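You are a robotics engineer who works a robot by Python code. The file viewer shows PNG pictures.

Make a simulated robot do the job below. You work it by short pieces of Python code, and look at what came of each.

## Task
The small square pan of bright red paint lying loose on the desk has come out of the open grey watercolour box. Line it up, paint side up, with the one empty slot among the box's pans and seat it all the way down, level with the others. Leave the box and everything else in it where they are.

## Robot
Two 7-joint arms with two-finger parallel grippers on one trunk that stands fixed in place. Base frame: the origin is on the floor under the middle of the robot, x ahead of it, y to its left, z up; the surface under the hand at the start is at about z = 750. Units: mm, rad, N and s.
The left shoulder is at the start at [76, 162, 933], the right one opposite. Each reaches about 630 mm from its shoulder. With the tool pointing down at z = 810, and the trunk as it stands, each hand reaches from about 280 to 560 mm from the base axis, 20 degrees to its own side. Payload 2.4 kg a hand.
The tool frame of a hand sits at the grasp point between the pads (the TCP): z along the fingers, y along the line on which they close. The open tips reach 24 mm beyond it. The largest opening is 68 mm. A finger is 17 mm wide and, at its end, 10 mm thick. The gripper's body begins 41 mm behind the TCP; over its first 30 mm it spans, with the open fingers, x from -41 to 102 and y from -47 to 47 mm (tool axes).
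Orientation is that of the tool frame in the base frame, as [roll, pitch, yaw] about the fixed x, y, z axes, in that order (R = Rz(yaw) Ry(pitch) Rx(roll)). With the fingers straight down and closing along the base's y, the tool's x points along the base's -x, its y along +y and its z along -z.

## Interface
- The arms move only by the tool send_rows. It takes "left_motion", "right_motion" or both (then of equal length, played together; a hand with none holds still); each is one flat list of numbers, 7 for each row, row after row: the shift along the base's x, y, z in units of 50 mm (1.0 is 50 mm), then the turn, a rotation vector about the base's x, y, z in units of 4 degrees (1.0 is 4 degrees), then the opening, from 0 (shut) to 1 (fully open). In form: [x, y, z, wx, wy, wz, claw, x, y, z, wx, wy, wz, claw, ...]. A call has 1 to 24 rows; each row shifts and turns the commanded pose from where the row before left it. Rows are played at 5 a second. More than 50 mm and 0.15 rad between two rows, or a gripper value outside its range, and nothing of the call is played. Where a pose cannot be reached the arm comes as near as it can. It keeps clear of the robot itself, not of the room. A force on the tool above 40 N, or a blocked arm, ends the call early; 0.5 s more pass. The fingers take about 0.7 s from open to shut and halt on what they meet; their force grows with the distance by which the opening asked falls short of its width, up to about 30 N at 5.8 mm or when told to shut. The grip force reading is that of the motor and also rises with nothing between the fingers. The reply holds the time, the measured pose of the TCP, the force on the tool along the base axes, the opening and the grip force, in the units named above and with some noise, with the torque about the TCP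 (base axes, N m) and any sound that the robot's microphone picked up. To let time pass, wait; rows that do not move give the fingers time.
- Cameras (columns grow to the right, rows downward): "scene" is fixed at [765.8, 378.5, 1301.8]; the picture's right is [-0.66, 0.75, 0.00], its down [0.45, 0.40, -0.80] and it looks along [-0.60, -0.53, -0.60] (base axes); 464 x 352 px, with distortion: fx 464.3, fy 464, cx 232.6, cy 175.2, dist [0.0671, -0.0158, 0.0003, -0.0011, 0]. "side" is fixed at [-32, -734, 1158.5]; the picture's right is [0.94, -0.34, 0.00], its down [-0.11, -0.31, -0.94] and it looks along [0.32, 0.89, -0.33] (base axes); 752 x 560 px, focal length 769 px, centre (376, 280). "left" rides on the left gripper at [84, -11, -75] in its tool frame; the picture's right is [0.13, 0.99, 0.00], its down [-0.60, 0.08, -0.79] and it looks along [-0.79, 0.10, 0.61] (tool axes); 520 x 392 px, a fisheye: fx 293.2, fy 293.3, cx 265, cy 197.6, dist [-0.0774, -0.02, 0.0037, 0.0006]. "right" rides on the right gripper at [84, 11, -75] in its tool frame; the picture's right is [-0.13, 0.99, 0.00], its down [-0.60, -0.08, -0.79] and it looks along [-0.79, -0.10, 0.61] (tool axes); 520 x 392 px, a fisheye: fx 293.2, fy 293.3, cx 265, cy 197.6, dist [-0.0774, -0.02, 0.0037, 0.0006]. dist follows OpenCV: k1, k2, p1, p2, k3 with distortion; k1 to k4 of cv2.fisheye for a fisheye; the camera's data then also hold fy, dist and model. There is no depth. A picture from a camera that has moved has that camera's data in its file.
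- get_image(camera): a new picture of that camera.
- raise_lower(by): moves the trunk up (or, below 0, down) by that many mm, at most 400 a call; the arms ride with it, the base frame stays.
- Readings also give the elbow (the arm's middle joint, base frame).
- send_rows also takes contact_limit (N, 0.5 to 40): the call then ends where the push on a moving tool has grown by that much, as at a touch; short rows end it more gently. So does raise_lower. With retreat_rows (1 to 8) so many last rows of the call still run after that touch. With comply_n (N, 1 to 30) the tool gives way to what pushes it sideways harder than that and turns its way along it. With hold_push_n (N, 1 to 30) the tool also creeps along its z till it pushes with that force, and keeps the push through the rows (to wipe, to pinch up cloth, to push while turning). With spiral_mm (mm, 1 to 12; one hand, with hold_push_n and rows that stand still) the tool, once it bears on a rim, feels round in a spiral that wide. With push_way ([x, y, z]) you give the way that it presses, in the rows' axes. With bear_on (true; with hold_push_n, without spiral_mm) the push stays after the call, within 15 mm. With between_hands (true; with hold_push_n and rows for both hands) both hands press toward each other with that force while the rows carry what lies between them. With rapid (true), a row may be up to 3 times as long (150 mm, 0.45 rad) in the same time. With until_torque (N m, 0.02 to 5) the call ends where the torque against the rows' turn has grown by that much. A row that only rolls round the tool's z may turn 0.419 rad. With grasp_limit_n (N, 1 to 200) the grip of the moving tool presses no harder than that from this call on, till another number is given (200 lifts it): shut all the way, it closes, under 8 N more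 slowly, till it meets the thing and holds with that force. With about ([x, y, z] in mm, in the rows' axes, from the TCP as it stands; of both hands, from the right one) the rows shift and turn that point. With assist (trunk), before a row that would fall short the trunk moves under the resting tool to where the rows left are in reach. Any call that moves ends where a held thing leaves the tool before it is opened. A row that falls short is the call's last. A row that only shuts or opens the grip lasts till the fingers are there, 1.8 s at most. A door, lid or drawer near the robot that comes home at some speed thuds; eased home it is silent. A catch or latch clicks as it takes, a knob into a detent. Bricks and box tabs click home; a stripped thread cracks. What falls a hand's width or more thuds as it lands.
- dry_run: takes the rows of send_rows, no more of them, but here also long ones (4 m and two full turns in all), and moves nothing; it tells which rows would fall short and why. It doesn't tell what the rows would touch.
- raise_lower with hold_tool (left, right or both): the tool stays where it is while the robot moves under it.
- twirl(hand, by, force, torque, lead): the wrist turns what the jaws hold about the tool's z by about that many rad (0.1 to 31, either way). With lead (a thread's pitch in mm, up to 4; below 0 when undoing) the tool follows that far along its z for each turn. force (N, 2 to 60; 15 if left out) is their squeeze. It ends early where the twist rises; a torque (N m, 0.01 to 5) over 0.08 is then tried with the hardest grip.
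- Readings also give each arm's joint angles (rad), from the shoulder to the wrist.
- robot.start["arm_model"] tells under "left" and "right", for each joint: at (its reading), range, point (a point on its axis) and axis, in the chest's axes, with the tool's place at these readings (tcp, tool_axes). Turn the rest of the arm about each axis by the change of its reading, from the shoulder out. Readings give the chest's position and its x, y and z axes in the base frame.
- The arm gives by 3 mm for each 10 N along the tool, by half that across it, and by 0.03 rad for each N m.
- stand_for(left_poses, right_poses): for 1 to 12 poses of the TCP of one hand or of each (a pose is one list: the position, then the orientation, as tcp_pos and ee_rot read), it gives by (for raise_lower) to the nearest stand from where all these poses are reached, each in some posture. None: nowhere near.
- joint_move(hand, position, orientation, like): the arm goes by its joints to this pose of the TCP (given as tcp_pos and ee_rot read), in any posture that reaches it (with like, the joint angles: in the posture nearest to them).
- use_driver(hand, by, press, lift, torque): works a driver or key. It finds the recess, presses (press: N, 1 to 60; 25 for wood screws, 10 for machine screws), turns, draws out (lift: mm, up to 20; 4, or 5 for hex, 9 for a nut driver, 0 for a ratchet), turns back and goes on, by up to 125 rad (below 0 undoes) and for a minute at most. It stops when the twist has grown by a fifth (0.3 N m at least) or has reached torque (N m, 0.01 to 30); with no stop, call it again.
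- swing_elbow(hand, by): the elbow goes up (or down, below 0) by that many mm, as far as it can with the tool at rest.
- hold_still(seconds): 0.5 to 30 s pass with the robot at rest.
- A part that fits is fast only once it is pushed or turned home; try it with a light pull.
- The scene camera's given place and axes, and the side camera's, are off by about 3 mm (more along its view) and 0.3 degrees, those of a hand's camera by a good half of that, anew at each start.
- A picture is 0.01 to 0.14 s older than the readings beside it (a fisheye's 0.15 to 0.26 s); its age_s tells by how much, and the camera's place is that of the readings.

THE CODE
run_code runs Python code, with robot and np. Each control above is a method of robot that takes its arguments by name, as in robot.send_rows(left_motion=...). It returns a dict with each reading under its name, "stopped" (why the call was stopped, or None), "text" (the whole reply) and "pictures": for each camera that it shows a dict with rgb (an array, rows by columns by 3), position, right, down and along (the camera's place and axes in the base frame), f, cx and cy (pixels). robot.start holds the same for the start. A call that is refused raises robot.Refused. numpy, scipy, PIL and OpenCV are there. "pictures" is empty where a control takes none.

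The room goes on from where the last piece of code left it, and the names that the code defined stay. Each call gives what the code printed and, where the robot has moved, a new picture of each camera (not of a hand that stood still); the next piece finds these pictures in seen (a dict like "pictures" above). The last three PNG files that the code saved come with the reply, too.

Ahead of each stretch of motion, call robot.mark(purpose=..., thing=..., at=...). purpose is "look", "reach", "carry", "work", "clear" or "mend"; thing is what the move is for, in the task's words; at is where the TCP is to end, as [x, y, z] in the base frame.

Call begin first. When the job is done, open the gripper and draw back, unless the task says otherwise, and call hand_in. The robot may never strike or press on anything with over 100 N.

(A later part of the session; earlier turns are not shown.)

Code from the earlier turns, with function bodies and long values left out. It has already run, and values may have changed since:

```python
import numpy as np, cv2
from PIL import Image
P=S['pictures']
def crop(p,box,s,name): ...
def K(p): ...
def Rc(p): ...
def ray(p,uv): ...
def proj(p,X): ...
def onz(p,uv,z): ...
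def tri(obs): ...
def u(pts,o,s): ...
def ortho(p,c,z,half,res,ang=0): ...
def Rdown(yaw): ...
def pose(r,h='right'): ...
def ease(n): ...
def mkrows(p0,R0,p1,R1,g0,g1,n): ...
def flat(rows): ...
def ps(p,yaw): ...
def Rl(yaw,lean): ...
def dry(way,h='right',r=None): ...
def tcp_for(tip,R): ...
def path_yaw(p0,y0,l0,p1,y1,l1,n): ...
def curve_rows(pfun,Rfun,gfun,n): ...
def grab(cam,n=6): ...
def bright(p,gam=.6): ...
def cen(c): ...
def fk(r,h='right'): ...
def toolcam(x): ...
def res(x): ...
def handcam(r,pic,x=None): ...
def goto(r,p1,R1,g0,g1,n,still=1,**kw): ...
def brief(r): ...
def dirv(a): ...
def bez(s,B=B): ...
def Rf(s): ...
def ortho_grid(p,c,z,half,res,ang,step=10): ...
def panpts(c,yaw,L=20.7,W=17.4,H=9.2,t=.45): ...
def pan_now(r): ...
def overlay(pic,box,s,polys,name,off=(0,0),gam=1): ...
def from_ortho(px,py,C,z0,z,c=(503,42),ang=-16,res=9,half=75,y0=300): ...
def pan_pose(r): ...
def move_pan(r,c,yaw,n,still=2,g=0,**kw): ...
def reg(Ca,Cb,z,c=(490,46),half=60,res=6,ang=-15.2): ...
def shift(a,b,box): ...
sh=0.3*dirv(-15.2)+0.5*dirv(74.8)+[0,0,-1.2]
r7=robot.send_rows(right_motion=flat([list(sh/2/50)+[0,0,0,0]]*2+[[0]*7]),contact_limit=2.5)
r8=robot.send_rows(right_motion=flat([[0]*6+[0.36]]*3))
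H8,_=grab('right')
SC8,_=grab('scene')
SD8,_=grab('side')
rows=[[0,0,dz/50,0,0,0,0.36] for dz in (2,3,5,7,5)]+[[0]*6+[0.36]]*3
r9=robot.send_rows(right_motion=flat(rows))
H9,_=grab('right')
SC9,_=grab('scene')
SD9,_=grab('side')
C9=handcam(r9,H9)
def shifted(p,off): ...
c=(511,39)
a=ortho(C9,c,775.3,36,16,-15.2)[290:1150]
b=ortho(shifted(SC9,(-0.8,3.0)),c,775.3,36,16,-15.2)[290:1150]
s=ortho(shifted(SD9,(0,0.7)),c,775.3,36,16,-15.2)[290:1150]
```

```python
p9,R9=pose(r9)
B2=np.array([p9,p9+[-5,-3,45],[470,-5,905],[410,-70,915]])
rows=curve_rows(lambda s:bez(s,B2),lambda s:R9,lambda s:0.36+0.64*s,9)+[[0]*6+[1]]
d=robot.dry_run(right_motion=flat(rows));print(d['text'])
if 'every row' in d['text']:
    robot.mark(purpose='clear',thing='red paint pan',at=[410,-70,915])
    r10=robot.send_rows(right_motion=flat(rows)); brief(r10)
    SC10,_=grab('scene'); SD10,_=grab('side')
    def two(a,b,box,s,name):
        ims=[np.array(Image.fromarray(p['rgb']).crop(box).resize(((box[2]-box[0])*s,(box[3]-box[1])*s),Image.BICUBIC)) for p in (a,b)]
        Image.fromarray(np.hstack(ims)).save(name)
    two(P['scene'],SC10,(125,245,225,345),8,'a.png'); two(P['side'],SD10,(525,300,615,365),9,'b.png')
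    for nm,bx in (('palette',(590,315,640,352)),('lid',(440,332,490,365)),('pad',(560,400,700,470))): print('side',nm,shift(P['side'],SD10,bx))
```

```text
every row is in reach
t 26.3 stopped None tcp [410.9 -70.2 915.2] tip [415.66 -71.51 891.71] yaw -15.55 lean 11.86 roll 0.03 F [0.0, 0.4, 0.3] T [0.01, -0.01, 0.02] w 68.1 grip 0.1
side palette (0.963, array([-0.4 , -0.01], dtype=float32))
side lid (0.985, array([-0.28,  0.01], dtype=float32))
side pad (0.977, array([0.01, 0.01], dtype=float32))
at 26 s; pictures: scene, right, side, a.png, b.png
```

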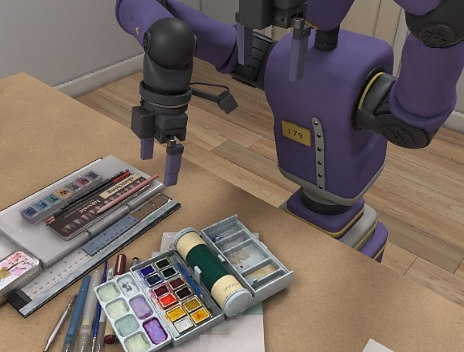

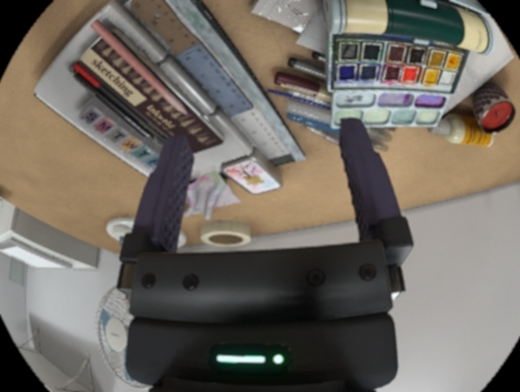

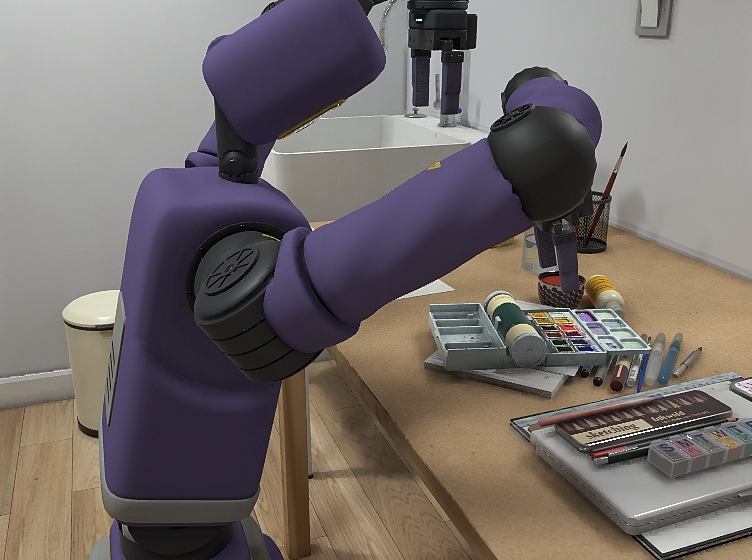

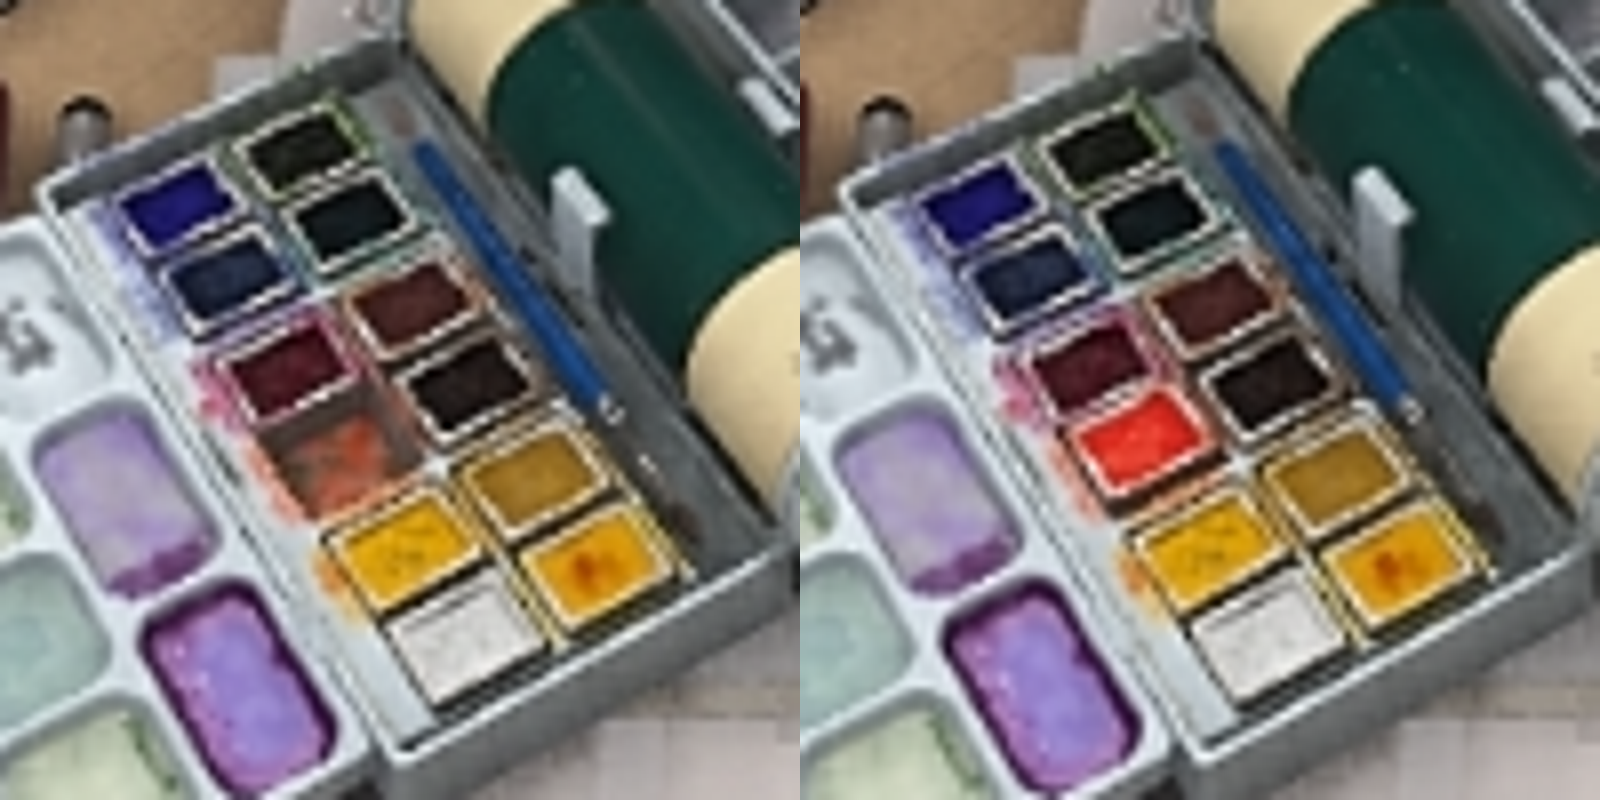

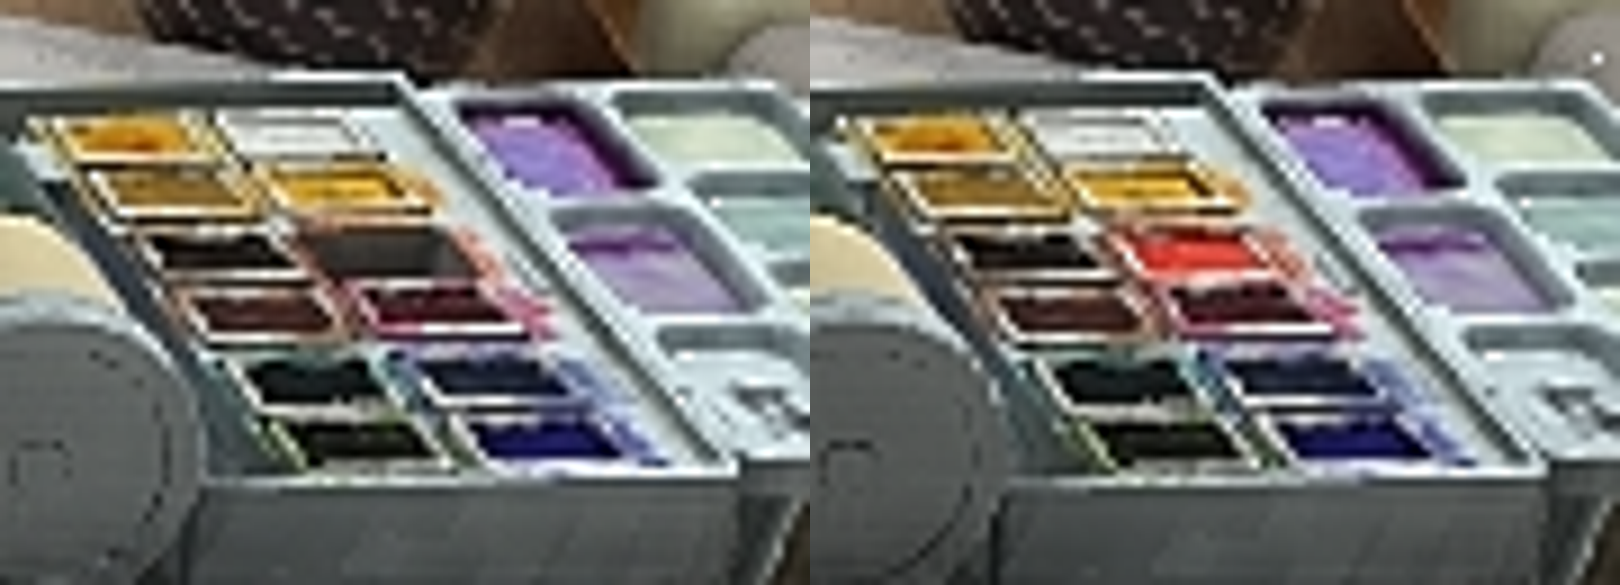

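Request:
hand_in()

```text
Handed in.
```

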